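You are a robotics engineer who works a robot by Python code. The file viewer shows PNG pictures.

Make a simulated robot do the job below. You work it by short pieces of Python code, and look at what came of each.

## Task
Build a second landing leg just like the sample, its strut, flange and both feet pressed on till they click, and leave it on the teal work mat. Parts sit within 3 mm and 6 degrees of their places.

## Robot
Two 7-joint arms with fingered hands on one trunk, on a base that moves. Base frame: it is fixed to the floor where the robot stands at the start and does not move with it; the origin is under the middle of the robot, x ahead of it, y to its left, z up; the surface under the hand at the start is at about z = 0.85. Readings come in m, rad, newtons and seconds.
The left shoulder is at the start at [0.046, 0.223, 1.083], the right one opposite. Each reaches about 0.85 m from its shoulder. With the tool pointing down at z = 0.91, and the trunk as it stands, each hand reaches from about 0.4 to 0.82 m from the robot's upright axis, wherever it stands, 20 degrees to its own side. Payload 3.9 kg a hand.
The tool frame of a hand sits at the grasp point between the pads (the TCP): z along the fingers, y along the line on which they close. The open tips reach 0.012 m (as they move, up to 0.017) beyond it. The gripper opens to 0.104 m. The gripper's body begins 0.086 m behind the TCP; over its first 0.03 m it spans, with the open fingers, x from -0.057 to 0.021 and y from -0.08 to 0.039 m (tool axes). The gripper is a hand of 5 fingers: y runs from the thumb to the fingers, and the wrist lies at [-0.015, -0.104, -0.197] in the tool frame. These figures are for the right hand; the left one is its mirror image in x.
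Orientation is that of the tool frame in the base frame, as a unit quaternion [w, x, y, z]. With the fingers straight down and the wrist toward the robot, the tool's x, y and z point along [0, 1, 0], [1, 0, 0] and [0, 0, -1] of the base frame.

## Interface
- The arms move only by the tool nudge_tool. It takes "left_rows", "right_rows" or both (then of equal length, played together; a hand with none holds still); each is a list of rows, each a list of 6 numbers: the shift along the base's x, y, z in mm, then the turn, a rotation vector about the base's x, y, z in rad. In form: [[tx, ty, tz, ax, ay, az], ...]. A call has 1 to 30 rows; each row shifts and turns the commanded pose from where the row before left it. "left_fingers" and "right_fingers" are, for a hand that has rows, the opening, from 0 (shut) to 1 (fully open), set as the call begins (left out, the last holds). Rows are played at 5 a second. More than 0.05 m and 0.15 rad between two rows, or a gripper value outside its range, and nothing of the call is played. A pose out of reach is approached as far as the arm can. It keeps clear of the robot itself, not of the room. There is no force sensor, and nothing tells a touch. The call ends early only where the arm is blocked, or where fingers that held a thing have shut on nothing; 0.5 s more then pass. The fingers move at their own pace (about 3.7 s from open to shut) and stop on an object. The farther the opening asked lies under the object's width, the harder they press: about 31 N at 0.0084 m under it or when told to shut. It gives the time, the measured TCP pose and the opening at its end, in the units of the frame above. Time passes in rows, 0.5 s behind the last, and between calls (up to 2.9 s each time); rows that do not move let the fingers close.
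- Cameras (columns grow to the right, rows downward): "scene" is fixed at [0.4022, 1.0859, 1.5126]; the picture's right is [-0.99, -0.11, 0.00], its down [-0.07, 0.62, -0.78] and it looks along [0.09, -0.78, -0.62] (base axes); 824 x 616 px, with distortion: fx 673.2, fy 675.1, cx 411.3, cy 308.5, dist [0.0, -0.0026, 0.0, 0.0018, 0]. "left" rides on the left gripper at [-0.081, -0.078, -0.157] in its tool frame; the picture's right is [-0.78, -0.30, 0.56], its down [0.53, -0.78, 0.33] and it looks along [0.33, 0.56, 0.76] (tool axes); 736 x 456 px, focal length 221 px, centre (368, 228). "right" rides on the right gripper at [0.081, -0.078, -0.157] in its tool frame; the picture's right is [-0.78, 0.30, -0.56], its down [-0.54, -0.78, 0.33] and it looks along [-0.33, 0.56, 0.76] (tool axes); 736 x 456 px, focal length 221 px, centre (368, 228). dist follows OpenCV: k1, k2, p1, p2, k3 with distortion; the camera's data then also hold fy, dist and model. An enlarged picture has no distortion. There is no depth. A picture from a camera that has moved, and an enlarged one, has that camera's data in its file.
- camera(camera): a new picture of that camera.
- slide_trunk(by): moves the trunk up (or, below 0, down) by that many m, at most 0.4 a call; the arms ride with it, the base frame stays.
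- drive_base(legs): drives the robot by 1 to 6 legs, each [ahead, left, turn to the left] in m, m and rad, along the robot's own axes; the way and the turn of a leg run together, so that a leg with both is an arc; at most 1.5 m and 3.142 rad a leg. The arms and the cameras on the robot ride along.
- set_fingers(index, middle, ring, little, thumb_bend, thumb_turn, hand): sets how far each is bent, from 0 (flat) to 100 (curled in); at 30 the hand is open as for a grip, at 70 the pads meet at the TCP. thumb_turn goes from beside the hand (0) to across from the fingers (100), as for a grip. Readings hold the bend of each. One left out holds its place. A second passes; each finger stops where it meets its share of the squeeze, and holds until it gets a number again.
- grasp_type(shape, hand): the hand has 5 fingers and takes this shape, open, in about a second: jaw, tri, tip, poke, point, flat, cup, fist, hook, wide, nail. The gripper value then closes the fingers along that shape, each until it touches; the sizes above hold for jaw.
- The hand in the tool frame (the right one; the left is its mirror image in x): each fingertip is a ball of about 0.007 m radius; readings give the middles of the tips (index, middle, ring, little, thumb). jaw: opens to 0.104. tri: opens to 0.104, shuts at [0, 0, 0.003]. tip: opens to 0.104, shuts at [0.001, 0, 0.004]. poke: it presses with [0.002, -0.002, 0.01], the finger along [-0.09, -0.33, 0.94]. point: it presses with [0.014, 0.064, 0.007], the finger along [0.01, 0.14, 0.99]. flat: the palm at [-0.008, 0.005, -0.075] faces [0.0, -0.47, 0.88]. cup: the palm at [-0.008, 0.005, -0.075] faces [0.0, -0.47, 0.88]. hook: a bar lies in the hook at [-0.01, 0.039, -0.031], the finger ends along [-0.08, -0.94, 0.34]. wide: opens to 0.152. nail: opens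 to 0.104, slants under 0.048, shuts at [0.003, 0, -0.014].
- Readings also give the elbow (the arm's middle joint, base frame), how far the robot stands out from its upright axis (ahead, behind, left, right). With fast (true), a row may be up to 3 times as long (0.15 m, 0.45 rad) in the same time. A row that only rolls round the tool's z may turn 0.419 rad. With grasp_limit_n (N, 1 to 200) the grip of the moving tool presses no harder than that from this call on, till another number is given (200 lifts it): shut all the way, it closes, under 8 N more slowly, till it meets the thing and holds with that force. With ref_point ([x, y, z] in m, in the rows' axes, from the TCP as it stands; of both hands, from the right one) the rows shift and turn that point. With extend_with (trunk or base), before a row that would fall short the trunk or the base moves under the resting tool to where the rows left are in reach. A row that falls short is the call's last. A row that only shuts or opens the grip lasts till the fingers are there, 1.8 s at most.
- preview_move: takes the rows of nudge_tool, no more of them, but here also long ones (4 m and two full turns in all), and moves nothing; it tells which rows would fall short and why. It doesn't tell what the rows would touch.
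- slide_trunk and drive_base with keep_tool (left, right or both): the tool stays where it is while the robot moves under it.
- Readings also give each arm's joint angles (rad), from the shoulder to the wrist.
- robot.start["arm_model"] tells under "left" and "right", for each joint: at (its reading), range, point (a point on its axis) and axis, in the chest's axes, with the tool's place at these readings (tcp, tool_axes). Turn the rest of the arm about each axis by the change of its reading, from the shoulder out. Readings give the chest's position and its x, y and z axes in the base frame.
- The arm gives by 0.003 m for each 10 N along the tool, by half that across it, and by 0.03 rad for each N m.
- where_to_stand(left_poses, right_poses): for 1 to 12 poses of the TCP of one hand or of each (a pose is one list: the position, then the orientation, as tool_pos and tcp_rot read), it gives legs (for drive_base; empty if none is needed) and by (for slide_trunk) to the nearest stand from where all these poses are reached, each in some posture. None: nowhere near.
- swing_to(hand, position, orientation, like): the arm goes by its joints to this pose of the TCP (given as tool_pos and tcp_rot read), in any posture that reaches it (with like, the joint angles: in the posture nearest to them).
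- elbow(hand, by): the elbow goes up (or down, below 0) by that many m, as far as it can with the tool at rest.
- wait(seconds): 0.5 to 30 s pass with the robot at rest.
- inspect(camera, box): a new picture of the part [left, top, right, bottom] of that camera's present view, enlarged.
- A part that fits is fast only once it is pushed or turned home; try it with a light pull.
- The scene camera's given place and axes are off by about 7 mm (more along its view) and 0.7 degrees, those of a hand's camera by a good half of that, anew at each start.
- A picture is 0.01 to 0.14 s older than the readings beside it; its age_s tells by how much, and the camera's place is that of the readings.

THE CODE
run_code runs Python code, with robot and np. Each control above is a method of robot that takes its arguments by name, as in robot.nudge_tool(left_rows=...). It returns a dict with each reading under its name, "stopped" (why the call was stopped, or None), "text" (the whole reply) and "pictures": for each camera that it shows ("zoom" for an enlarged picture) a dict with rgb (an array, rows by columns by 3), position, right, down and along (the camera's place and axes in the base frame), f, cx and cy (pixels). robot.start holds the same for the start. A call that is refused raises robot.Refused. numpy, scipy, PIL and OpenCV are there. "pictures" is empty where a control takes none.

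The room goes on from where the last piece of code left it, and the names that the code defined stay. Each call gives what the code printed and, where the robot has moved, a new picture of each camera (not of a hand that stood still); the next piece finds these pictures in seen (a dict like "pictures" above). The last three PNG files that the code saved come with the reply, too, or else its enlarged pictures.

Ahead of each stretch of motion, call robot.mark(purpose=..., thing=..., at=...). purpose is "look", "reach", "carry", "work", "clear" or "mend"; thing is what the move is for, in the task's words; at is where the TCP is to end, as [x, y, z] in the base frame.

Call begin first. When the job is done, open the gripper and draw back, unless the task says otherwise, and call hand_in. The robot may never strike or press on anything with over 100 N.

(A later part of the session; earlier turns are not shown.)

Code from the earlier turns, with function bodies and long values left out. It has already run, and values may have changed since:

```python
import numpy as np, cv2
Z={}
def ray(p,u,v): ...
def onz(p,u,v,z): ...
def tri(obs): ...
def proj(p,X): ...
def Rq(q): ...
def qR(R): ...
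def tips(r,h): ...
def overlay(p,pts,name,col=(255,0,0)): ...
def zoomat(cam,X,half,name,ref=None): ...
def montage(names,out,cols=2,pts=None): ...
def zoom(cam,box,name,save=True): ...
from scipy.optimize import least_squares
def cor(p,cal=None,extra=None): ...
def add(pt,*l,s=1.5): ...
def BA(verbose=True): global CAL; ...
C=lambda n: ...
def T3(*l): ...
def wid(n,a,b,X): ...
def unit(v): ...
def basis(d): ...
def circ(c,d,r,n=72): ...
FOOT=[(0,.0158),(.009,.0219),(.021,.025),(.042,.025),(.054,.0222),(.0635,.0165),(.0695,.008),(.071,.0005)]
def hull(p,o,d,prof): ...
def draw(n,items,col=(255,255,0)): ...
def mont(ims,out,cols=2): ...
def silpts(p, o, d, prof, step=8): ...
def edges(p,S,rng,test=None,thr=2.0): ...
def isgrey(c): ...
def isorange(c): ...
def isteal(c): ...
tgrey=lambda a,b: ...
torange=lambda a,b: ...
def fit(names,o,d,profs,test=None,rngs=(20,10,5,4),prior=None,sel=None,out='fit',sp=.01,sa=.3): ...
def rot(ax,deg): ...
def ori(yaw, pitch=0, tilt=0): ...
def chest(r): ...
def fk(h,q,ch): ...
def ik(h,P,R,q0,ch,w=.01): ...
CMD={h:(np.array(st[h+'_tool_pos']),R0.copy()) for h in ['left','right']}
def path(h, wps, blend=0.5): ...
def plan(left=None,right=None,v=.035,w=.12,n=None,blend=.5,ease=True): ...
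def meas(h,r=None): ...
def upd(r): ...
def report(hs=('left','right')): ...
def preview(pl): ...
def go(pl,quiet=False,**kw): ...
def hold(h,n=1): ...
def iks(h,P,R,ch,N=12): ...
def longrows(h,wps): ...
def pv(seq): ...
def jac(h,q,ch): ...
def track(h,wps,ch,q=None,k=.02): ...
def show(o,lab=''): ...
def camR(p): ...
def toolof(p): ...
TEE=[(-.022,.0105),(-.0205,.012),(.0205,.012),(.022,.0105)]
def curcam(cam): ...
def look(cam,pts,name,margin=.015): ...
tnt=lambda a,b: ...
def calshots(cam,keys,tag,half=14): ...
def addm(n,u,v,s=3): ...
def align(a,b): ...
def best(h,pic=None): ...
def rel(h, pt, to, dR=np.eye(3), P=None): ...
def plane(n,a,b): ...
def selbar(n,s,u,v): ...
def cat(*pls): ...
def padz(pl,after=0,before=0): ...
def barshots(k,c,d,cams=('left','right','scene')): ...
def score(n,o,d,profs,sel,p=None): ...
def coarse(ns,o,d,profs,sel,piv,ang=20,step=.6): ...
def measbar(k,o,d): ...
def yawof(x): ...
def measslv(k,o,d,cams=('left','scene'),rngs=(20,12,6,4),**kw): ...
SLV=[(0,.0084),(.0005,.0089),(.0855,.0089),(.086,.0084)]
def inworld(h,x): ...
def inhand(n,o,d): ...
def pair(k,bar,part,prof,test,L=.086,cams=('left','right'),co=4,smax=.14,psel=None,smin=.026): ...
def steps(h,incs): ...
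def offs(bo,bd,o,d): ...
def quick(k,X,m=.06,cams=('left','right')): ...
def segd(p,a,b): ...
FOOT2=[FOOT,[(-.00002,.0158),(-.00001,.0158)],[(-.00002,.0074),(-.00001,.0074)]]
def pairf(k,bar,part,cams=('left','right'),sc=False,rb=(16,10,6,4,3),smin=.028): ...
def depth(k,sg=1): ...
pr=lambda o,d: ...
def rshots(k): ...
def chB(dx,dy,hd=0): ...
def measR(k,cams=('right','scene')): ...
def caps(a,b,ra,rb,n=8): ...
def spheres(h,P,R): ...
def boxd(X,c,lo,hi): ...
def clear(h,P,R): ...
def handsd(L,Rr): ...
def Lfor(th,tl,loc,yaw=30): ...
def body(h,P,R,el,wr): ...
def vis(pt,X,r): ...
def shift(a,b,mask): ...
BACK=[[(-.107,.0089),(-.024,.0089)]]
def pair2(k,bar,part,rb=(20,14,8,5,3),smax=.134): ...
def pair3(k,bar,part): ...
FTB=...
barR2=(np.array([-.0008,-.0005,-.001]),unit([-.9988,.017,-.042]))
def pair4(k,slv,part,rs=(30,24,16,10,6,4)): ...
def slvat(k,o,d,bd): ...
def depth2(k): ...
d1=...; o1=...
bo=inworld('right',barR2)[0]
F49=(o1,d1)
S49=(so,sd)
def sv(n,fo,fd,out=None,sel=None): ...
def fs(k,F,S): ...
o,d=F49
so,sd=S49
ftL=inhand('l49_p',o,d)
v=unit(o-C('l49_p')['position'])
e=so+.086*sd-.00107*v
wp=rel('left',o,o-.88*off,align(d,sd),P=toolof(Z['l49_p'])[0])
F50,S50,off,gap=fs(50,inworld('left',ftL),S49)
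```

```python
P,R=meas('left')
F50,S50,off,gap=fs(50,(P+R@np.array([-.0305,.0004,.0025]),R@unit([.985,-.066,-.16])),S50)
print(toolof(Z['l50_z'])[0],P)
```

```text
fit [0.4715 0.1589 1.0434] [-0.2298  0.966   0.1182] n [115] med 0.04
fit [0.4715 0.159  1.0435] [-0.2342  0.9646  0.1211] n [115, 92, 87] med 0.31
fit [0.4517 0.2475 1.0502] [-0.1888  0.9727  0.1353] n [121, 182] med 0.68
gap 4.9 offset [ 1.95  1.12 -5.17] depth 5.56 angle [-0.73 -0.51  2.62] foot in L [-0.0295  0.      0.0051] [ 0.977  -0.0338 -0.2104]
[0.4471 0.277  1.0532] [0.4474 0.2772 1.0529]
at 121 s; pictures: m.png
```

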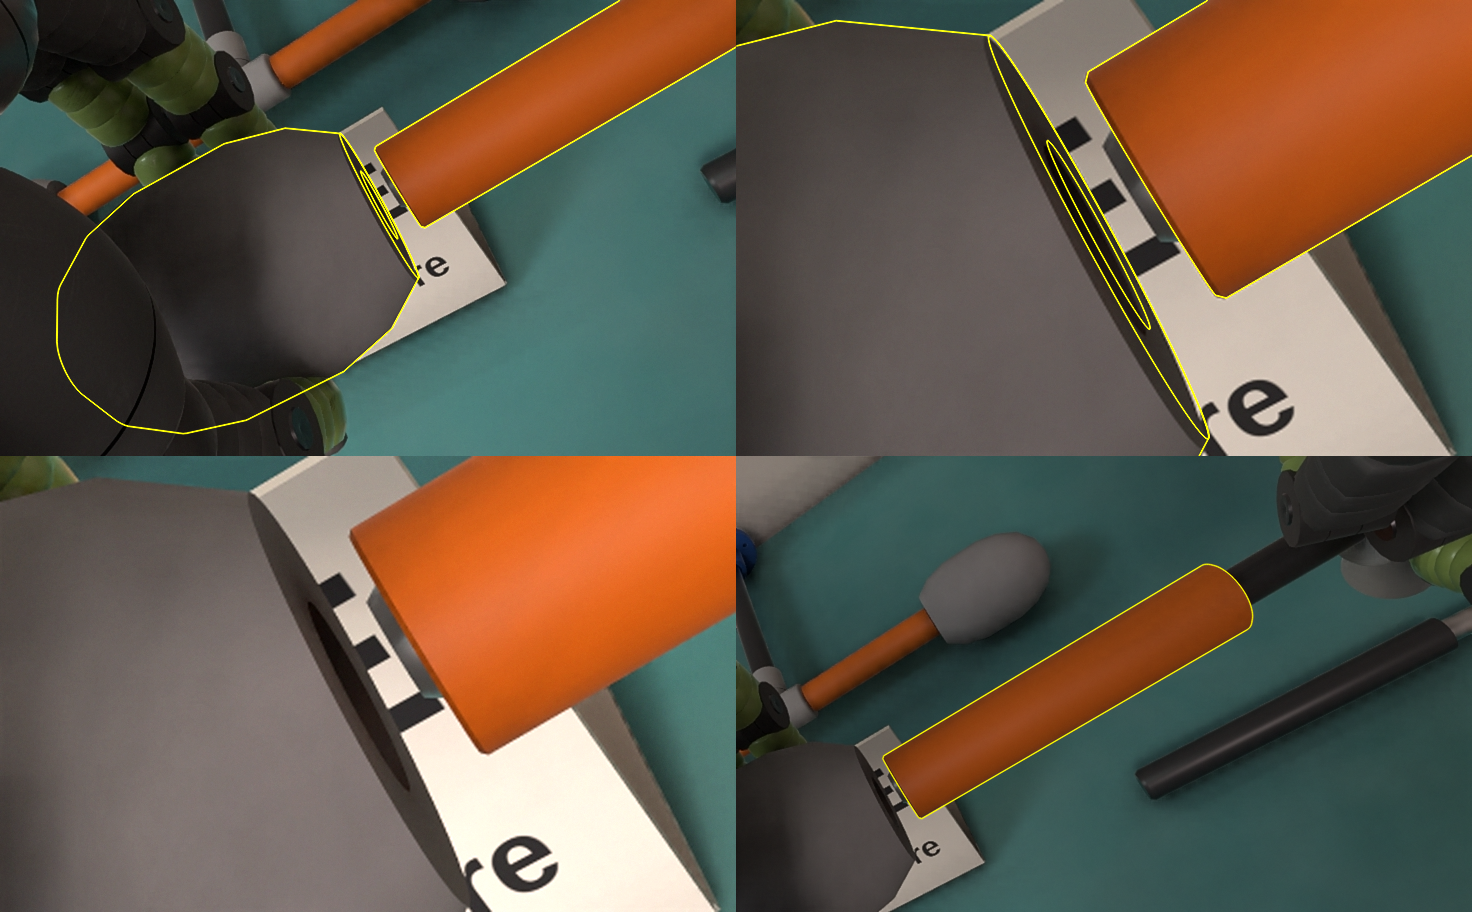

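```python
for n in ['l50_p','l50_z','l50_b']: print(Z[n]['position'],Z[n]['along'],Z[n]['right'],Z[n]['f'],Z[n]['cx'],Z[n]['cy'])
o,d=F50;v=unit(o-C('l50_z')['position']);a=unit(np.cross(d,v))
for ang in (1.5,3):
    o2,d2=fit(['l50_z'],o+.0004*d,rot(a,ang)@d,FOOT2,None,rngs=(6,4,3,3),out='fit%d'%ang);print(*inhand('l50_z',o2,d2))
    o3,d3=fit(['l50_p'],o2,d2,FOOT2,None,rngs=(3,3,2),out=None,sel=lambda n,s,u,v:(s<.04 and not (v>370 and u<345)));print(*inhand('l50_p',o3,d3))
for n in ['l50_p','l50_z','l50_b']:
    so,sd=fit([n],*S50,SLV,torange,rngs=(8,4),out=None);print(n,*inhand(n,so+.086*sd,sd))
```

```text
[0.3682 0.1947 1.2094] [ 0.5659  0.3656 -0.739 ] [-0.1354 -0.843  -0.5207] 952.0 238.9 124.8
[0.3682 0.1947 1.2094] [ 0.5659  0.3656 -0.739 ] [-0.1354 -0.843  -0.5207] 2655.5 -28.0 12.0
[0.3682 0.1947 1.2094] [ 0.5659  0.3656 -0.739 ] [-0.1354 -0.843  -0.5207] 736.6 41.8 282.9
fit [0.4501 0.2471 1.0526] [-0.1687  0.9786  0.1178] n [266] med 0.09
[-0.0299 -0.0014  0.0027] [ 0.9814 -0.0145 -0.1916]
fit [0.4507 0.2475 1.0516] [-0.1698  0.9783  0.1184] n [125] med 0.11
[-0.0295 -0.0008  0.0037] [ 0.9812 -0.0156 -0.1923]
fit [0.45   0.2471 1.0526] [-0.1687  0.9786  0.1178] n [266] med 0.08
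[-0.0299 -0.0015  0.0027] [ 0.9814 -0.0146 -0.1916]
fit [0.4507 0.2474 1.0517] [-0.1699  0.9783  0.1185] n [125] med 0.09
[-0.0296 -0.0008  0.0036] [ 0.9812 -0.0157 -0.1925]
fit [0.4718 0.1591 1.0429] [-0.2354  0.9636  0.127 ] n [92] med 0.06
l50_p [-0.0352 -0.0006  0.0019] [ 0.9752 -0.0818 -0.2056]
fit [0.4717 0.1591 1.0429] [-0.2352  0.9636  0.1268] n [87] med 0.05
l50_z [-0.0352 -0.0007  0.0019] [ 0.9753 -0.0816 -0.2054]
fit [0.4715 0.1589 1.0434] [-0.2301  0.9659  0.1186] n [115] med 0.05
l50_b [-0.0353 -0.0004  0.0021] [ 0.9774 -0.0769 -0.1969]
at 121 s; pictures: fit1.png, fit3.png
```

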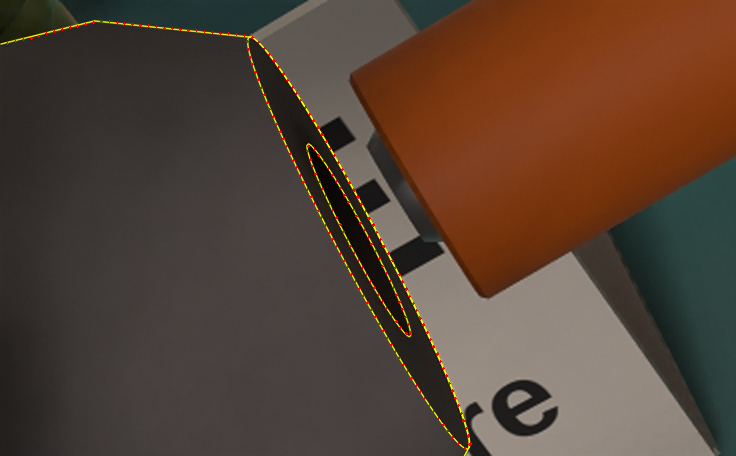

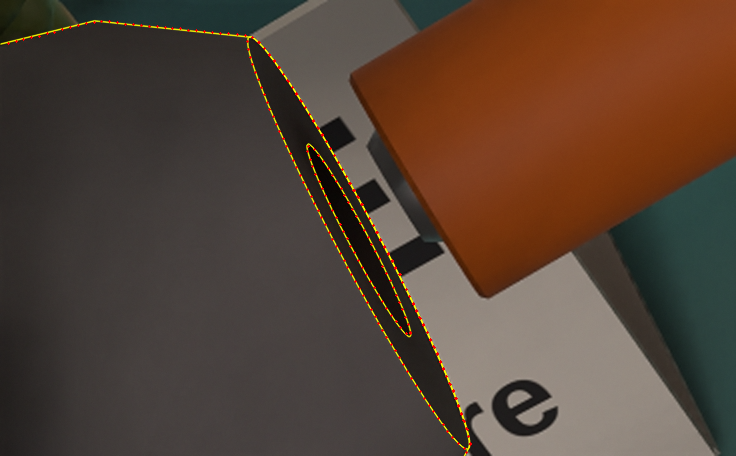

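```python
for n,nb in (('l27_p','l27_b'),('l26_p','l26_b')):
    o,d,so,sd=sv(n,*ftL)
    p=C(n);E=edges(p,silpts(p,o,d,FOOT,step=3),3)
    s=(E[:,:3]-o)@d;E=E[(s<.04)&~((E[:,4]>365)&(E[:,3]<395))&~((E[:,3]<310)&(E[:,4]<200))|((s<.04)&(E[:,3]<310)&(E[:,4]<200))]
    e0=so+((o-so)@sd)*sd;vv=unit(o-p['position']);lat=unit(np.cross(vv,sd))
    def res(x):
        pr=[(0,x[1]),(x[2],x[3]),(x[4],x[5]),(.042,x[5]),(.054,.0222)]
        Hh=hull(p,e0+x[0]*sd+x[6]*lat,sd,pr)
        return np.array([cv2.pointPolygonTest(Hh,(float(u),float(v)),True) for u,v in E[:,3:5]])
    r=least_squares(res,[0,.0158,.009,.0219,.021,.025,0],diff_step=None,x_scale=1e-4,loss='cauchy',f_scale=.5,jac=lambda x:np.stack([(res(x+2e-5*e)-res(x-2e-5*e))/4e-5 for e in np.eye(7)],1))
    print(n,(r.x*1000).round(3),np.median(np.abs(r.fun)))
    Hf=hull(C(nb),o,d,FOOT)
    s2,d2=fit([nb],so,sd,SLV,torange,rngs=(8,4),out=None,sel=lambda n,s,u,v:cv2.pointPolygonTest(Hf,(float(u),float(v)),True)<-8)
    print('b vs p depth',((s2+((o-s2)@d2)*d2-e0)@vv*1000).round(2))
```

```text
fit [0.4566 0.019  1.0693] [-0.0381  0.9981  0.0486] n [72] med 0.1
fit [ 0.46   -0.0668  1.0634] [-0.0416  0.9974  0.0591] n [79] med 0.04
l27_p off in L [-0.22 -0.33 -0.79] depth -0.88 ang [-0.15  0.42 -0.45] foot in L [-0.0297 -0.0025  0.0084] [ 0.9607  0.0379 -0.2751]
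l27_p [-0.12  15.812  9.161 21.972 21.448 25.144  0.129] 0.18526202452590185
fit [ 0.4599 -0.0659  1.0616] [-0.0406  0.9957  0.0832] n [106] med 0.13
b vs p depth -0.21
fit [0.4554 0.0195 1.0705] [-0.0521  0.9982  0.0285] n [73] med 0.11
fit [ 0.4599 -0.0661  1.0631] [-0.0543  0.9963  0.0661] n [77] med 0.08
l26_p off in L [-0.43 -0.69 -1.5 ] depth -1.71 ang [-0.36  1.82 -1.12] foot in L [-0.0306 -0.0024  0.008 ] [ 0.9668  0.035  -0.253 ]
l26_p [-0.517 15.55   9.496 21.985 21.897 25.17   0.12 ] 0.21447622761102514
fit [ 0.4598 -0.0653  1.0614] [-0.0532  0.9941  0.0941] n [106] med 0.09
b vs p depth -0.62
at 121 s; pictures: none, as the robot has not moved
```

```python
P,R=toolof(Z['l50_z'])
ftL=(np.array([-.02975,-.00115,.0032]),unit([.9813,-.015,-.192]))
o,d=P+R@ftL[0],R@ftL[1];sd=R@unit([.977,-.078,-.195]);v=unit(o-C('l50_z')['position']);lat=unit(np.cross(v,d));print(R.T@lat)
wp=rel('left',o,o-.0028*v+.001*lat-.002*sd,align(d,sd),P=P)
go(plan(left=[wp],n=3))
def fs(k,S):
    so,sd=S;o,d=inworld('left',ftL)
    np_,nz,nb=['l%s_%s'%(k,c) for c in 'pzb']
    look('left',[o-.03*d,o+.045*d],np_,.028);look('left',[o],nz,.021);look('left',[so-.01*sd,o+.01*d],nb,.02)
    P,R=toolof(Z[nz]);o,d=P+R@ftL[0],R@ftL[1]
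    so,sd=fit([nb],so,sd,SLV,torange,rngs=(30,24,14,8,4),out=None);ims=[]
    for n in (np_,nz):
        s1,d1=fit([n],so,sd,SLV,torange,rngs=(8,4),out=None);H=hull(C(n),s1,d1,SLV)
        o2,d2=fit([n],o,d,FOOT2,None,rngs=(6,4,3,3),out=None,sel=lambda n,s,u,v:((s<.04 and not (v>370 and u<345)) if n==np_ else True) and cv2.pointPolygonTest(H,(float(u),float(v)),True)<-6)
        ims.append(np.clip(draw(n,[(o2,d2,p) for p in FOOT2]+[(s1,d1,SLV)])*1.4,0,255).astype(np.uint8))
        v=unit(o2-C(n)['position']);e=s1+.086*d1;gap=(o2-e)@sd;off=o2-gap*sd-e;lat=unit(np.cross(v,d))
        print('>>',n,'gap %.1f'%(gap*1000),'depth %.2f lat %.2f'%(off@v*1000,off@lat*1000),'angle',np.degrees(np.cross(d2,sd)).round(2),'foot in L',*inhand(n,o2,d2))
    mont(ims+[np.clip(Z[nz]['rgb']*1.8,0,255).astype(np.uint8),draw(nb,[(so,sd,SLV)])],'m')
    return (so,sd),v,lat
S51,v,lat=fs(51,S50)
```

```text
[-0.0727  0.8945 -0.4412]
t 122.1 stopped None
left [0.4464 0.2741 1.0559] err mm [ 4.7 -0.3 -0.8] deg [ 0.25  0.38 -0.12] w 0.0385 bend [54.0, 55.0, 100.0, 100.0, 57.0, 100.0] q [ 2.    0.69 -1.79  2.26  1.1  -1.5   1.84] elb [0.28 0.57 1.29]
fit [0.4713 0.1583 1.0444] [-0.2333  0.9647  0.1218] n [141] med 0.04
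fit [0.4716 0.1586 1.0439] [-0.2362  0.9634  0.1268] n [99] med 0.07
fit [0.4515 0.2446 1.0535] [-0.2198  0.9636  0.152 ] n [115] med 0.38
>> l51_p gap 2.9 depth 1.92 lat 0.04 angle [-1.68 -0.5   0.73] foot in L [-0.0289 -0.0008  0.0053] [ 0.9739  0.0002 -0.2268]
fit [0.4694 0.1573 1.0478] [-0.209   0.9749  0.0764] n [100] med 0.11
fit [0.4514 0.2445 1.0538] [-0.2214  0.9641  0.1466] n [183] med 0.7
>> l51_z gap 3.1 depth 1.20 lat 0.13 angle [-1.37 -0.41  0.65] foot in L [-0.029 -0.001  0.005] [ 0.9751 -0.0017 -0.2216]
at 122 s; pictures: scene, left, m.png
```

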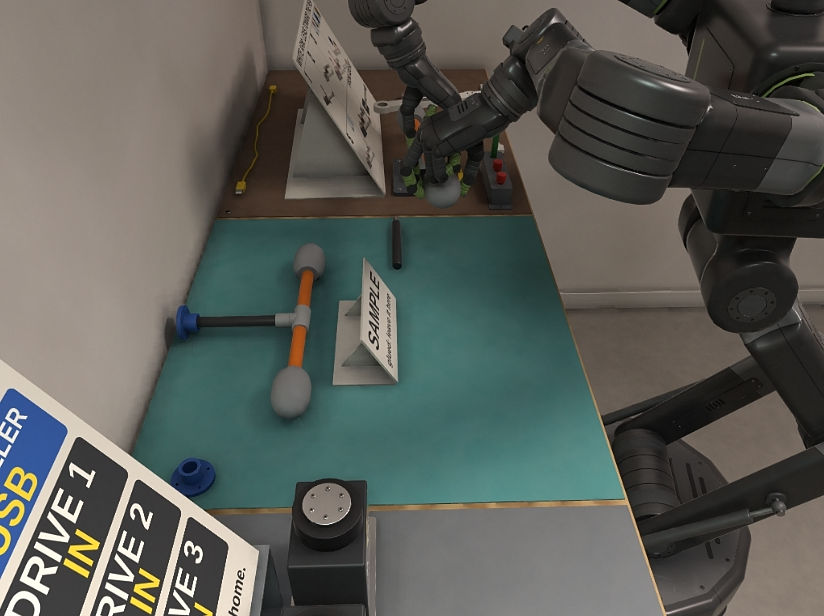

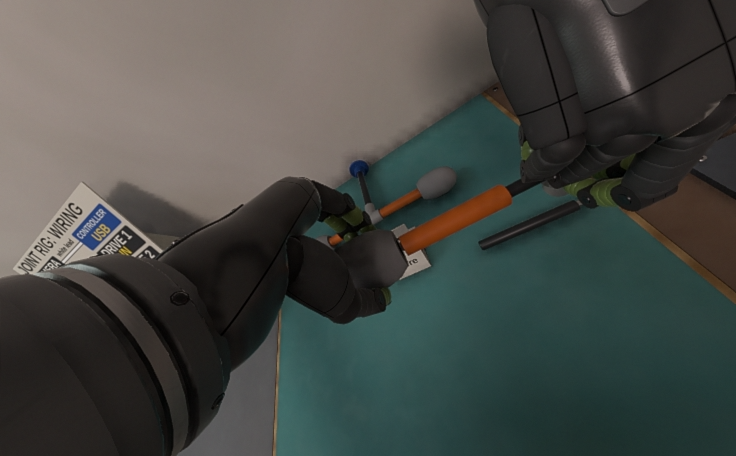

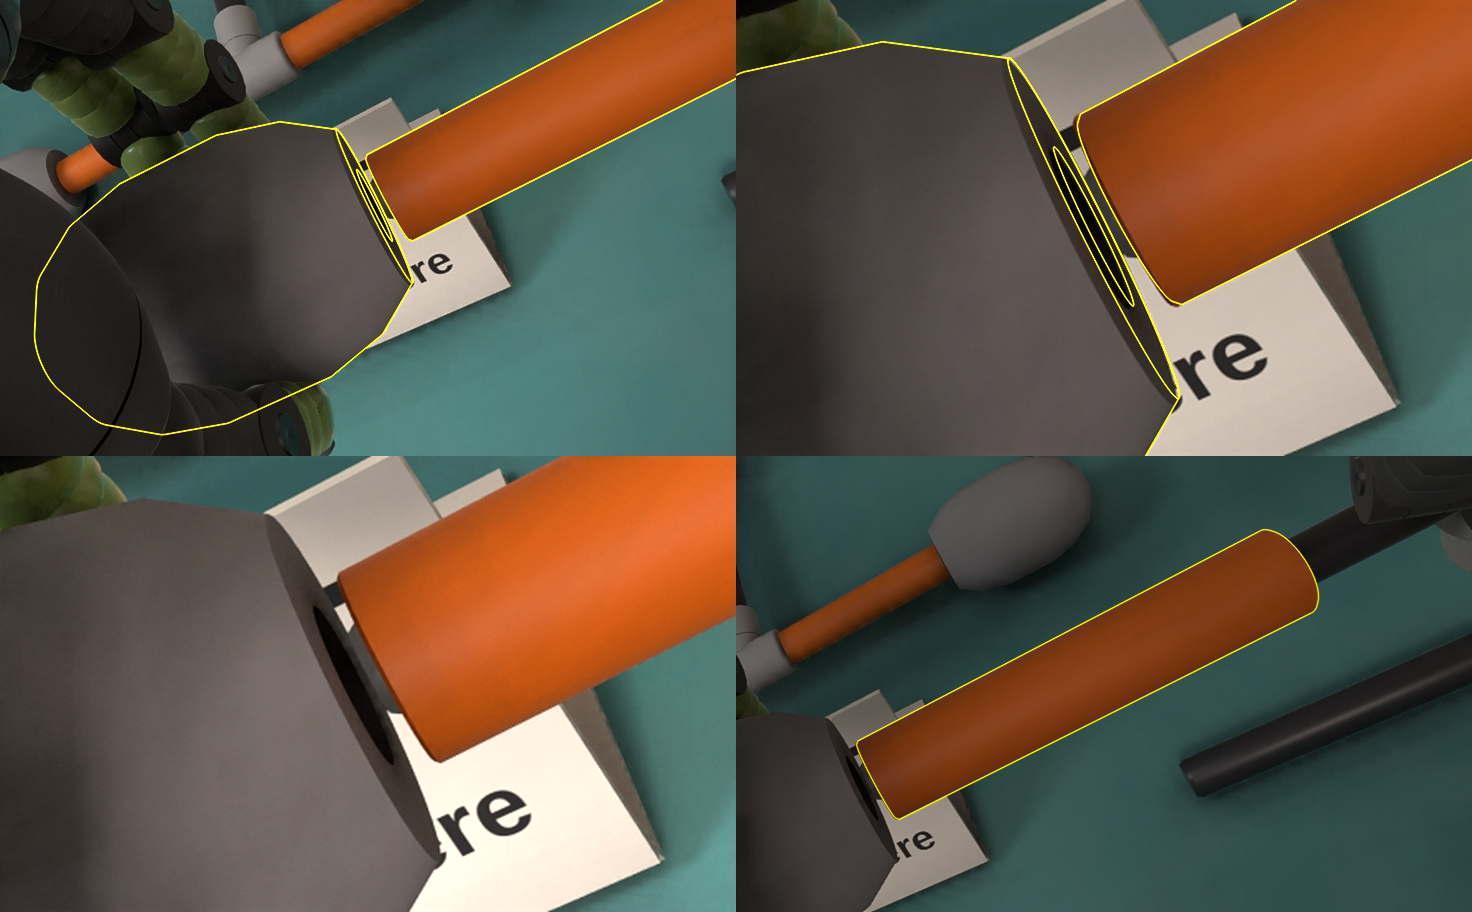

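```python
import io,contextlib
def mfit(ns,o,d,prof,test=None,rngs=(6,4,3,3),sel=None,angs=(-4,-2,0,2,4),shs=(-.0004,0,.0004)):
    v=unit(o-C(ns[0])['position']);a=unit(np.cross(d,v));best=None
    for an in angs:
        for sh in shs:
            b=io.StringIO()
            with contextlib.redirect_stdout(b): o2,d2=fit(ns,o+sh*d,rot(a,an)@d,prof,test,rngs=rngs,sel=sel,out=None)
            m=float(b.getvalue().split()[-1])
            if best is None or m<best[0]: best=(m,o2,d2,b.getvalue())
    print(best[3].strip());return best[1],best[2]
ims=[]
for n in ('l51_p','l51_z'):
    P,R=toolof(Z[n]);so,sd=S51
    s1,d1=mfit([n],so+.086*sd,-sd,SLV,torange,rngs=(6,4,3),angs=(-1,0,1));d1=-d1;H=hull(C(n),s1,-d1,SLV)
    o2,d2=mfit([n],P+R@np.array([-.0292,-.001,.0042]),R@unit([.977,-.005,-.21]),FOOT2,sel=lambda n,s,u,v:((s<.04 and not (v>370 and u<345)) if n[-1]=='p' else True) and cv2.pointPolygonTest(H,(float(u),float(v)),True)<-6)
    ims.append(np.clip(draw(n,[(o2,d2,p) for p in FOOT2]+[(s1,-d1,SLV)])*1.4,0,255).astype(np.uint8))
    gap=(o2-s1)@sd;off=o2-gap*sd-s1
    print('>>',n,'gap %.1f'%(gap*1000),'depth %.2f lat %.2f'%(off@v*1000,off@lat*1000),'angle',np.degrees(np.cross(d2,sd)).round(2),'foot in L',*inhand(n,o2,d2),'slv',*inhand(n,s1,d1))
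mont(ims,'m')
```

```text
fit [0.4513 0.2415 1.0547] [ 0.2345 -0.9642 -0.1237] n [100] med 0.04
fit [0.4506 0.2445 1.0551] [-0.2049  0.9714  0.1201] n [117] med 0.14
>> l51_p gap 3.1 depth 0.03 lat 0.06 angle [ 0.14 -0.18  1.66] foot in L [-0.029  -0.0016  0.0036] [ 0.9809  0.0137 -0.1941] slv [-0.032  -0.0017  0.0042] [ 0.9796 -0.0164 -0.2002]
fit [0.451  0.2414 1.055 ] [ 0.2364 -0.9632 -0.1275] n [102] med 0.03
fit [0.45   0.244  1.0561] [-0.2037  0.9717  0.1194] n [235] med 0.11
>> l51_z gap 2.9 depth -0.86 lat 0.05 angle [ 0.18 -0.17  1.73] foot in L [-0.0293 -0.0023  0.0026] [ 0.981   0.0149 -0.1933] slv [-0.032  -0.0019  0.004 ] [ 0.9788 -0.0181 -0.204 ]
at 122 s; pictures: m.png
```

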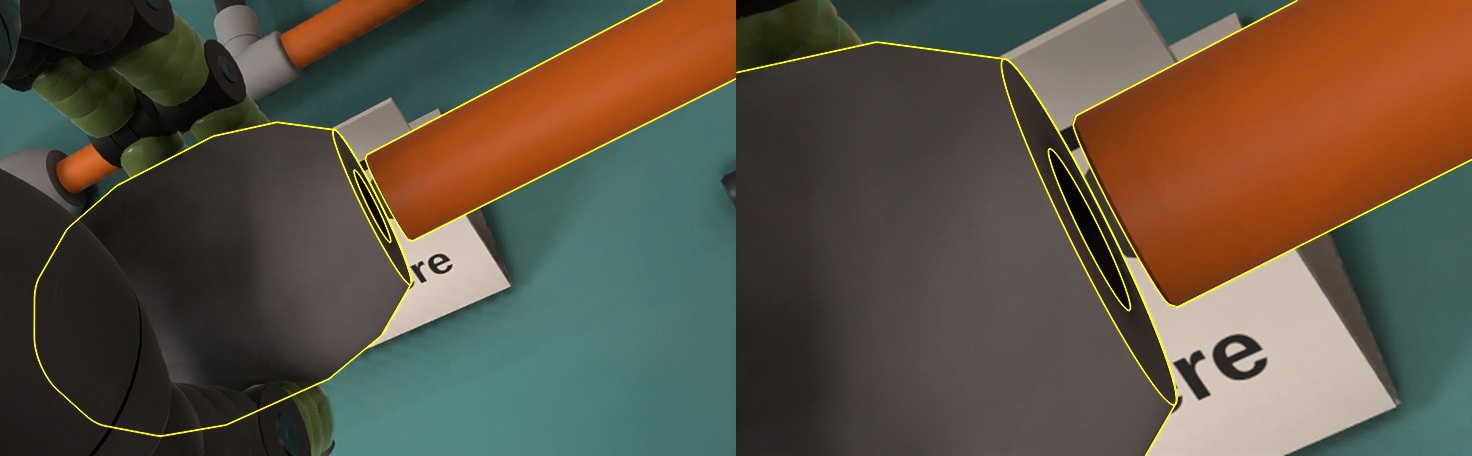

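```python
ftL=(np.array([-.02915,-.00195,.0031]),unit([.981,.0143,-.1937]))
P,R=toolof(Z['l51_z']);o,d=P+R@ftL[0],R@ftL[1];sd=unit([-.229,.9665,.116]);ax=sd.copy()
wp=rel('left',o,o-.007*sd,rot([0,0,1],.9),P=P)
robot.mark(purpose='work',thing='foot',at=(CMD['left'][0]-.036*sd).tolist())
go(plan(left=[wp],n=4))
def fs2(k,S,adv=0):
    so,sd=S;so=so-adv*sd;o,d=inworld('left',ftL)
    np_,nz,nb=['l%s_%s'%(k,c) for c in 'pzb']
    look('left',[o-.03*d,o+.045*d],np_,.028);look('left',[o],nz,.021);look('left',[so-.01*sd,o+.01*d],nb,.02)
    P,R=toolof(Z[nz]);o,d=P+R@ftL[0],R@ftL[1]
    so,sd=fit([nb],so,sd,SLV,torange,rngs=(30,24,14,8,4),out=None);ims=[]
    for n in (np_,nz):
        s1,d1=mfit([n],so+.086*sd,-sd,SLV,torange,rngs=(6,4,3),angs=(-1,0,1),shs=(0,));d1=-d1;H=hull(C(n),s1,-d1,SLV)
        o2,d2=mfit([n],o,d,FOOT2,angs=(-4,-2,0,2,4),shs=(0,.0005),sel=lambda n,s,u,v:((s<.04 and not (v>370 and u<345)) if n[-1]=='p' else True) and cv2.pointPolygonTest(H,(float(u),float(v)),True)<-6)
        ims.append(np.clip(draw(n,[(o2,d2,p) for p in FOOT2]+[(s1,-d1,SLV)])*1.4,0,255).astype(np.uint8))
        v=unit(o2-C(n)['position']);gap=(o2-s1)@sd;off=o2-gap*sd-s1;lat=unit(np.cross(v,d))
        print('>>',n,'gap %.1f'%(gap*1000),'depth %.2f lat %.2f'%(off@v*1000,off@lat*1000),'angle',np.degrees(np.cross(d2,sd)).round(2),'foot in L',*inhand(n,o2,d2))
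    bo=inworld('right',barR2)[0];print('sleeve end s %.1f'%((so+.086*sd-bo)@sd*1000),'axial',[round((meas(h)[0]-CMD[h][0])@ax*1000,1) for h in('left','right')])
    mont(ims+[np.clip(Z[nz]['rgb']*1.8,0,255).astype(np.uint8),draw(nb,[(so,sd,SLV)])],'m')
    return (so,sd),(o2,d2)
print('before s',((S51[0]+.086*S51[1]-bo)@S51[1]*1000).round(1))
S52,F52=fs2(52,S51,.004)
```

```text
t 123.4 stopped None
left [0.4455 0.2673 1.0549] err mm [ 2.7 -0.3 -1. ] deg [ 0.19  0.56 -0.36] w 0.0387 bend [54.0, 55.0, 100.0, 100.0, 56.0, 100.0] q [ 1.99  0.67 -1.79  2.25  1.1  -1.51  1.87] elb [0.29 0.57 1.29]
before s 137.3
fit [0.4724 0.1553 1.0443] [-0.2346  0.964   0.125 ] n [142] med 0.03
fit [0.4521 0.2382 1.055 ] [ 0.235  -0.9639 -0.1254] n [102] med 0.03
fit [0.4518 0.2389 1.055 ] [-0.2127  0.9702  0.1162] n [84] med 0.13
>> l52_p gap 0.7 depth -0.01 lat -0.17 angle [ 0.53 -0.04  1.29] foot in L [-0.0292 -0.0018  0.0033] [ 0.9817  0.0166 -0.1897]
fit [0.4519 0.2381 1.0554] [ 0.2416 -0.9605 -0.1381] n [104] med 0.04
fit [0.4514 0.2386 1.0557] [-0.2118  0.9704  0.1163] n [151] med 0.1
>> l52_z gap 0.6 depth -0.38 lat -0.20 angle [ 0.53 -0.05  1.35] foot in L [-0.0294 -0.0022  0.0027] [ 0.9817  0.0176 -0.1897]
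sleeve end s 134.4 axial [np.float64(-1.0), np.float64(-1.5)]
at 123 s; pictures: scene, left, m.png
```

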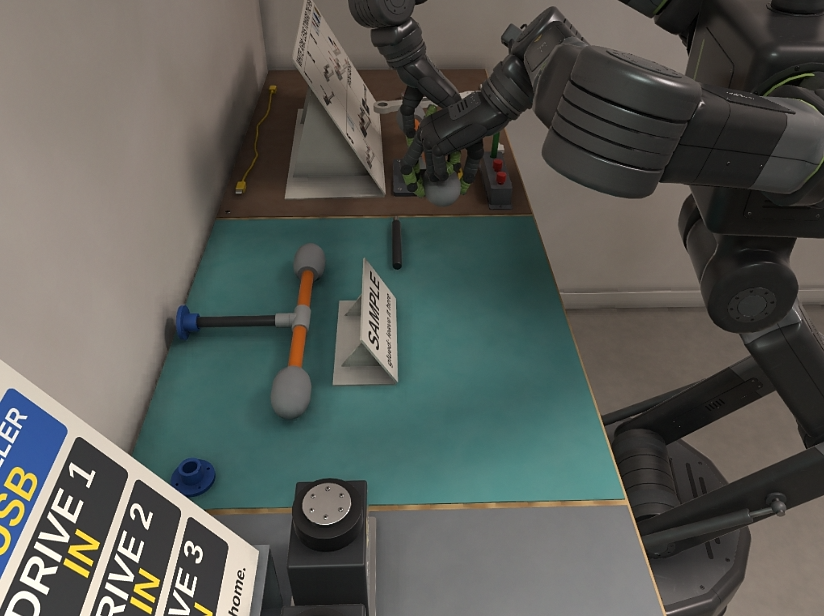

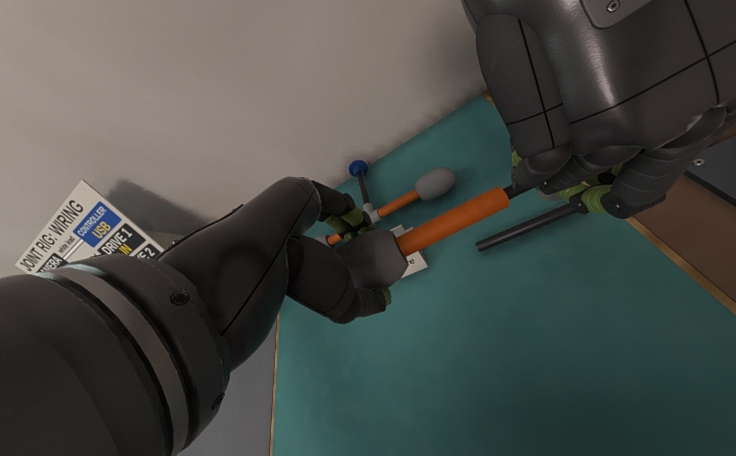

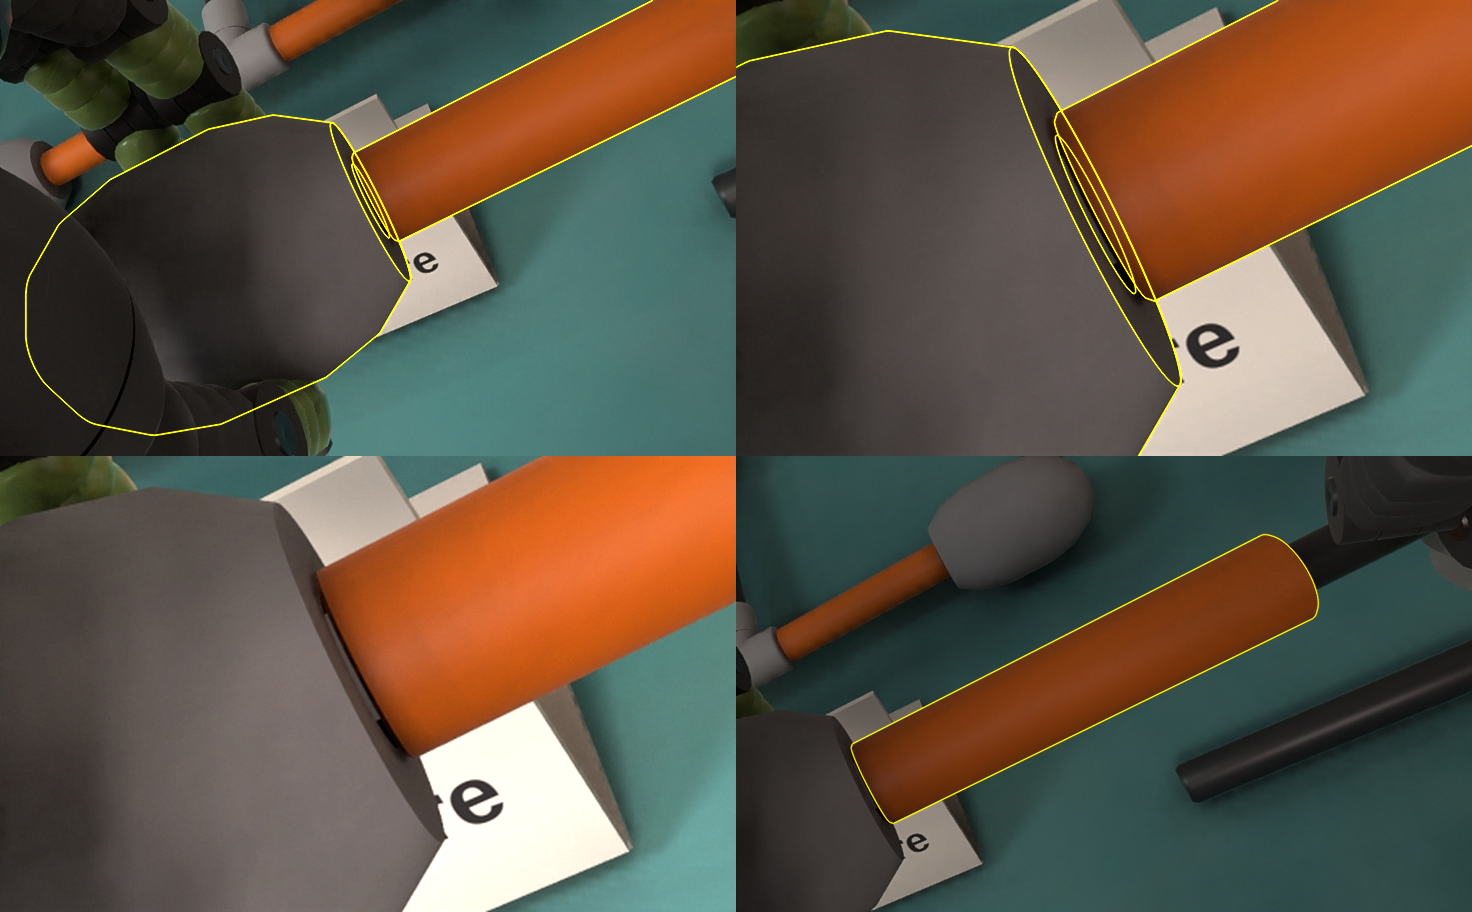

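```python
P,R=toolof(Z['l52_z']);o,d=F52
wp=rel('left',o,o-.016*ax,rot([.35,0,.93],.7),P=P)
go(plan(left=[wp],n=6))
S53,F53=fs2(53,S52,.0155)
report(['right'])
```

```text
t 124.9 stopped None
left [0.4481 0.2522 1.0523] err mm [ 1.9  0.1 -1.9] deg [-0.05  0.11  0.05] w 0.0384 bend [54.0, 55.0, 100.0, 100.0, 55.0, 100.0] q [ 1.98  0.6  -1.78  2.22  1.1  -1.54  1.91] elb [0.3  0.55 1.29]
fit [0.4743 0.1395 1.0421] [-0.2342  0.9668  0.1023] n [128] med 0.09
fit [0.4539 0.2222 1.0513] [ 0.2438 -0.9624 -0.1198] n [99] med 0.05
fit [0.4547 0.2229 1.0515] [-0.2426  0.9635  0.1132] n [83] med 0.14
>> l53_p gap 0.5 depth 0.36 lat 0.90 angle [-0.62 -0.1  -0.51] foot in L [-0.0295 -0.0013  0.0034] [ 0.9822  0.004  -0.1876]
fit [0.4536 0.2221 1.0517] [ 0.2473 -0.9605 -0.1276] n [81] med 0.04
fit [0.4542 0.2226 1.0523] [-0.2416  0.9637  0.1135] n [133] med 0.07
>> l53_z gap 0.3 depth -0.16 lat 0.84 angle [-0.64 -0.11 -0.45] foot in L [-0.0298 -0.0019  0.0026] [ 0.9822  0.0051 -0.1878]
sleeve end s 118.6 axial [np.float64(-0.5), np.float64(-1.7)]
t 124.9 stopped None
right [0.4842 0.1079 1.036 ] err mm [-0.8 -2.1  1. ] deg [ 0.12  0.04 -0.47] w 0.0168 bend [63.0, 63.0, 100.0, 100.0, 62.0, 100.0] q [ 2.04  0.13 -2.12  1.21 -0.67  1.63  0.62] elb [ 0.34 -0.09  1.31]
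at 125 s; pictures: scene, left, m.png
```

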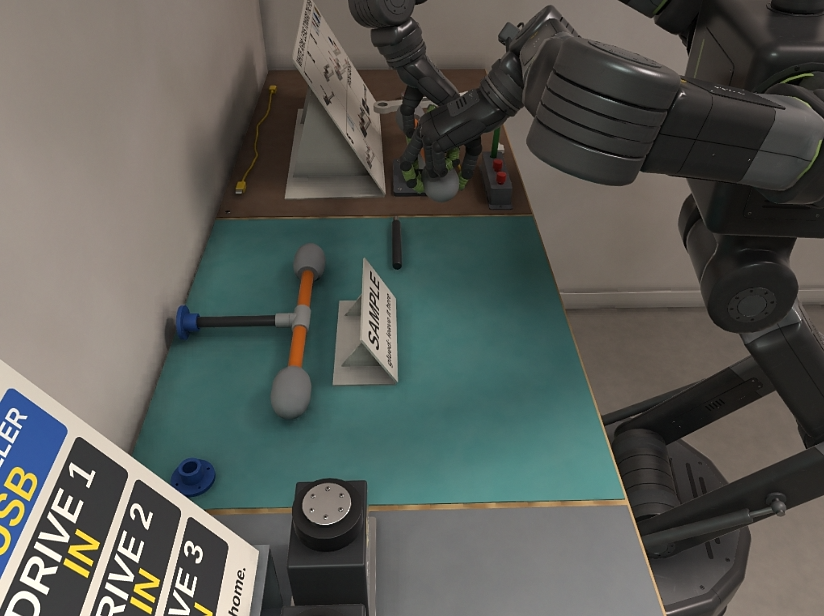

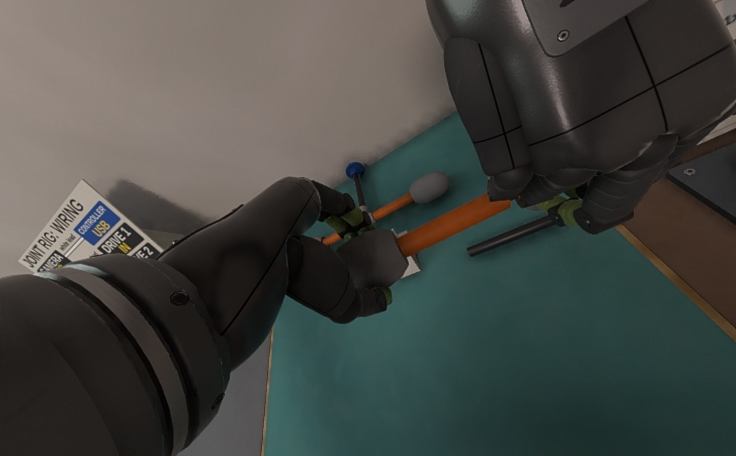

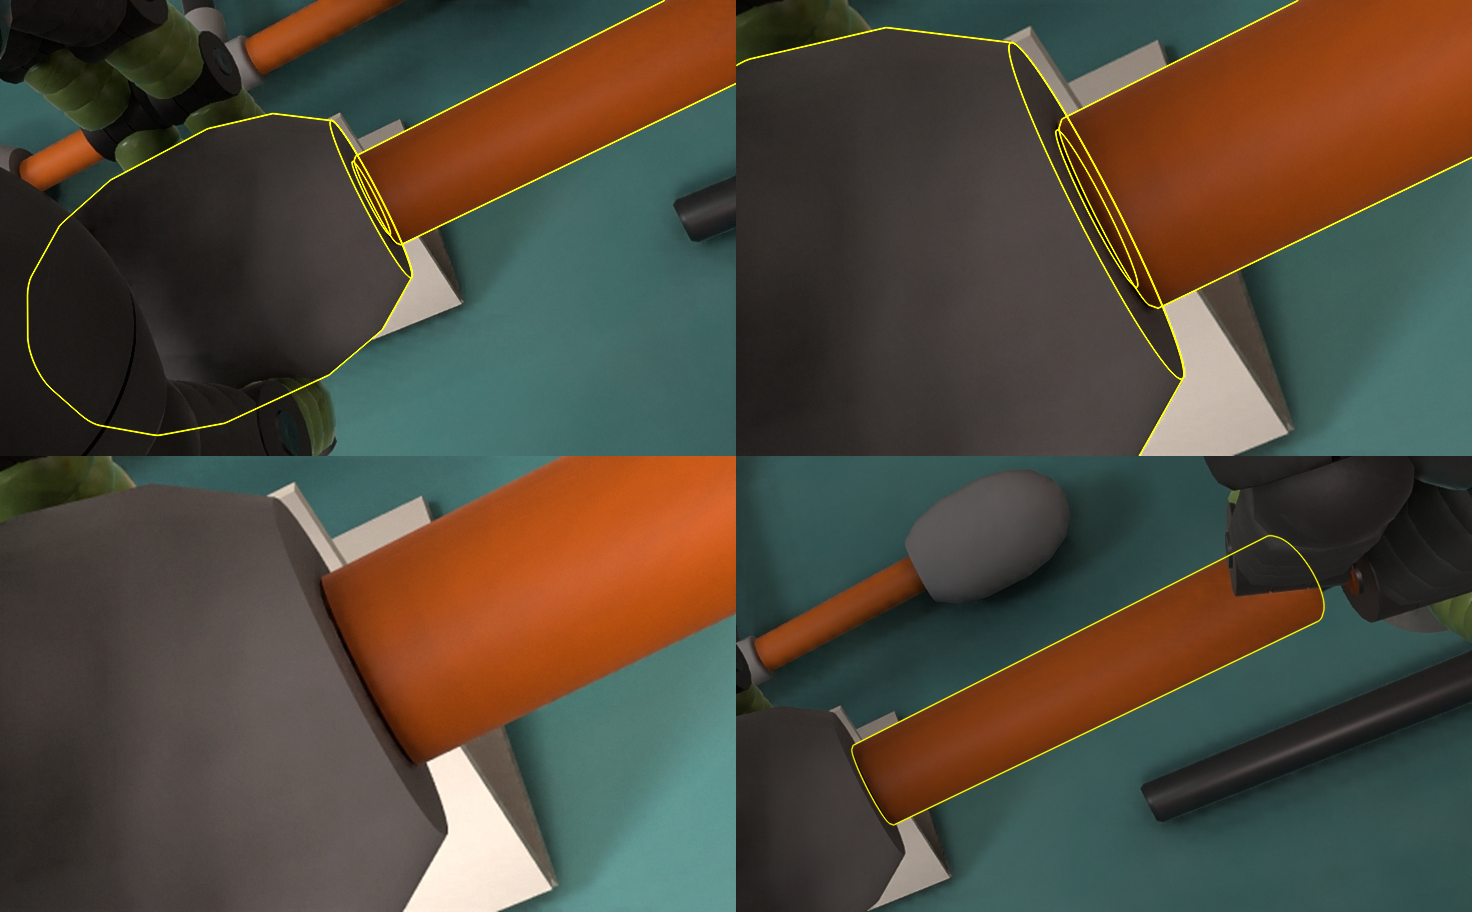

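```python
ax=unit([-.238,.965,.11])
go(steps('left',[-ax*x for x in (.002,.003,.003,.0025,.002,.0015,.001,0)]))
def fs3(k):
    o,d=inworld('left',ftL);np_,nz='l%s_p'%k,'l%s_z'%k
    look('left',[o-.03*d,o+.045*d],np_,.028);look('left',[o],nz,.021)
    P,R=toolof(Z[nz]);o,d=P+R@ftL[0],R@ftL[1];n=nz
    s1,d1=mfit([n],o-.0004*d,-d,SLV,torange,rngs=(20,10,6,4,3),angs=(-1,0,1),shs=(0,));H=hull(C(n),s1,d1,SLV)
    o2,d2=mfit([n],o,d,FOOT2,rngs=(12,6,4,3),angs=(-4,-2,0,2,4),shs=(0,.0007,.0014,-.0007),sel=lambda n,s,u,v:cv2.pointPolygonTest(H,(float(u),float(v)),True)<-6)
    b,bd_=inworld('right',barR2)
    look('right',[b-.17*bd_,b+.02*bd_],'r%s_b'%k,.025)
    b2,dd=fit(['r%s_b'%k],b,d2,[FTB,TEE]+BACK,None,rngs=(20,12,8,5,3),sel=lambda n,s,u,v:(-.104<s<-.03 or s<-.112 or -.0225<s<.01),out=None);print('bar in R',*inhand('r%s_b'%k,b2,dd))
    print('foot in L',*inhand(n,o2,d2),'face s %.1f (fit tee) %.1f (nominal)'%((o2-b2)@dd*1000,(o2-b)@dd*1000),'sleeve gap %.1f'%((o2-s1)@d2*1000),'axial',[round(float((meas(h)[0]-CMD[h][0])@ax*1000),1) for h in('left','right')])
    mont([np.clip(Z[np_]['rgb']*1.6,0,255).astype(np.uint8),draw(n,[(o2,d2,p) for p in FOOT2]+[(s1,d1,SLV)]),draw('r%s_b'%k,[(b2,dd,p) for p in [FTB,TEE]+BACK])],'m')
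    return o2,d2,b2,dd
X54=fs3(54)
```

```text
t 126.7 stopped None
left [0.4533 0.2391 1.0526] err mm [3.6 1.5 0.1] deg [0.01 0.2  0.14] w 0.0384 bend [54.0, 55.0, 100.0, 100.0, 56.0, 100.0] q [ 1.98  0.55 -1.79  2.19  1.1  -1.54  1.93] elb [0.31 0.53 1.29]
fit [0.4574 0.2083 1.0511] [ 0.2434 -0.9603 -0.1362] n [94] med 0.05
fit [0.4582 0.2098 1.05  ] [-0.2506  0.9566  0.1487] n [79] med 0.28
fit [0.4852 0.1059 1.035 ] [-0.2428  0.9621  0.1242] n [174] med 0.21
bar in R [ 0.0006  0.0002 -0.0009] [-0.9965  0.0203 -0.0808]
foot in L [-0.0284 -0.0012  0.0041] [ 0.9749  0.0013 -0.2226] face s 108.3 (fit tee) 107.3 (nominal) sleeve gap 1.1 axial [0.6, -3.8]
at 127 s; pictures: scene, left, m.png
```

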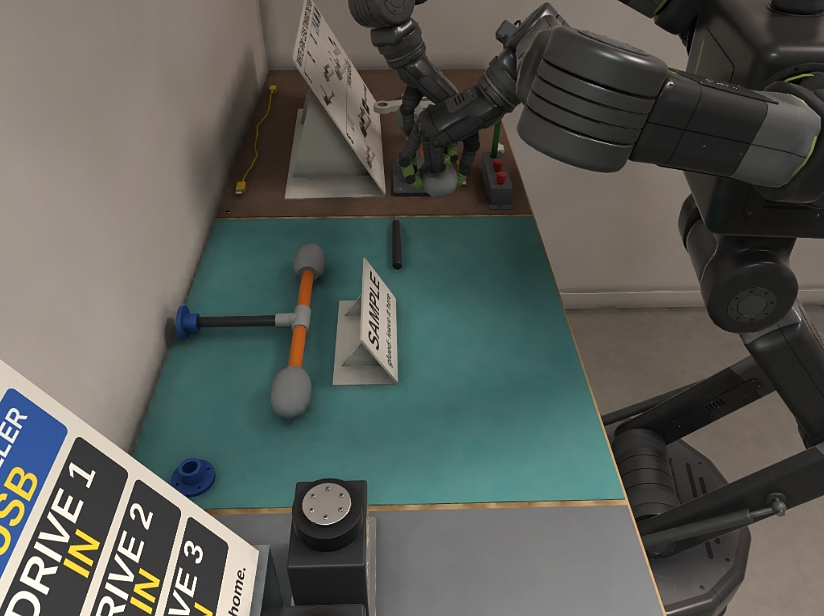

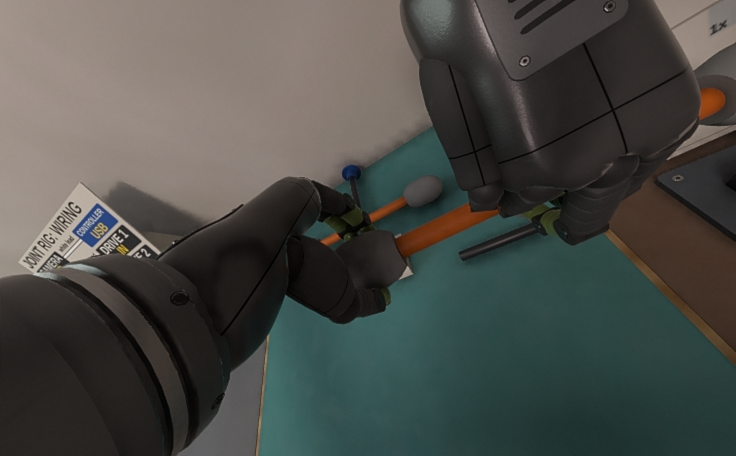

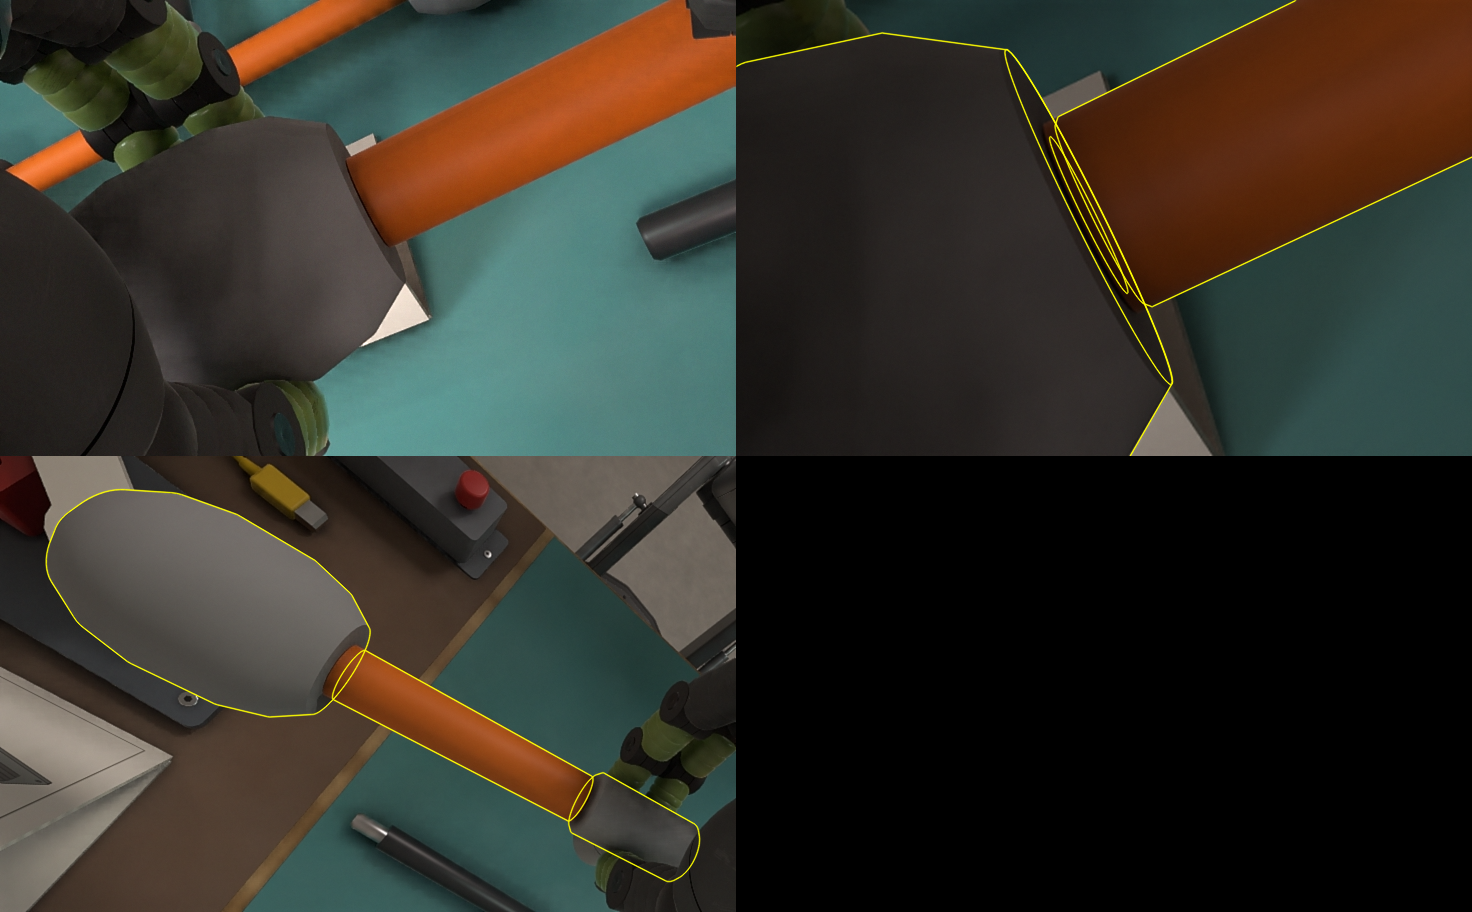

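```python
robot.mark(purpose='work',thing='foot',at=(CMD['left'][0]+.0105*ax).tolist())
go(steps('left',[-ax*x for x in (.0015,.0012,0,0,-.003,-.004,-.003,-.002,-.0012)]))
X55=fs3(55);report(['right'])
```

```text
t 128.9 stopped None
left [0.4506 0.2459 1.0523] err mm [ 3.4 -1.8 -1.4] deg [ 0.14  0.11 -0.51] w 0.0385 bend [55.0, 56.0, 100.0, 100.0, 55.0, 100.0] q [ 1.98  0.58 -1.78  2.21  1.1  -1.53  1.91] elb [0.3  0.54 1.29]
fit [0.4549 0.2165 1.0528] [ 0.2463 -0.9603 -0.1311] n [73] med 0.03
fit [0.4555 0.2156 1.0528] [-0.2497  0.959   0.1338] n [108] med 0.12
fit [0.4853 0.1106 1.0364] [-0.2512  0.9589  0.1319] n [172] med 0.23
bar in R [-0.001  -0.0002 -0.0014] [-0.996   0.0281 -0.0854]
foot in L [-0.0306 -0.0018  0.0029] [ 0.9782 -0.0085 -0.2076] face s 110.3 (fit tee) 110.0 (nominal) sleeve gap -1.0 axial [-2.7, 0.1]
t 128.9 stopped None
right [0.4843 0.1099 1.0355] err mm [-0.7 -0.1  0.5] deg [ 0.18  0.12 -0.37] w 0.017 bend [64.0, 64.0, 100.0, 100.0, 62.0, 100.0] q [ 2.04  0.13 -2.12  1.21 -0.67  1.63  0.62] elb [ 0.34 -0.09  1.32]
at 129 s; pictures: scene, right, left, m.png
```

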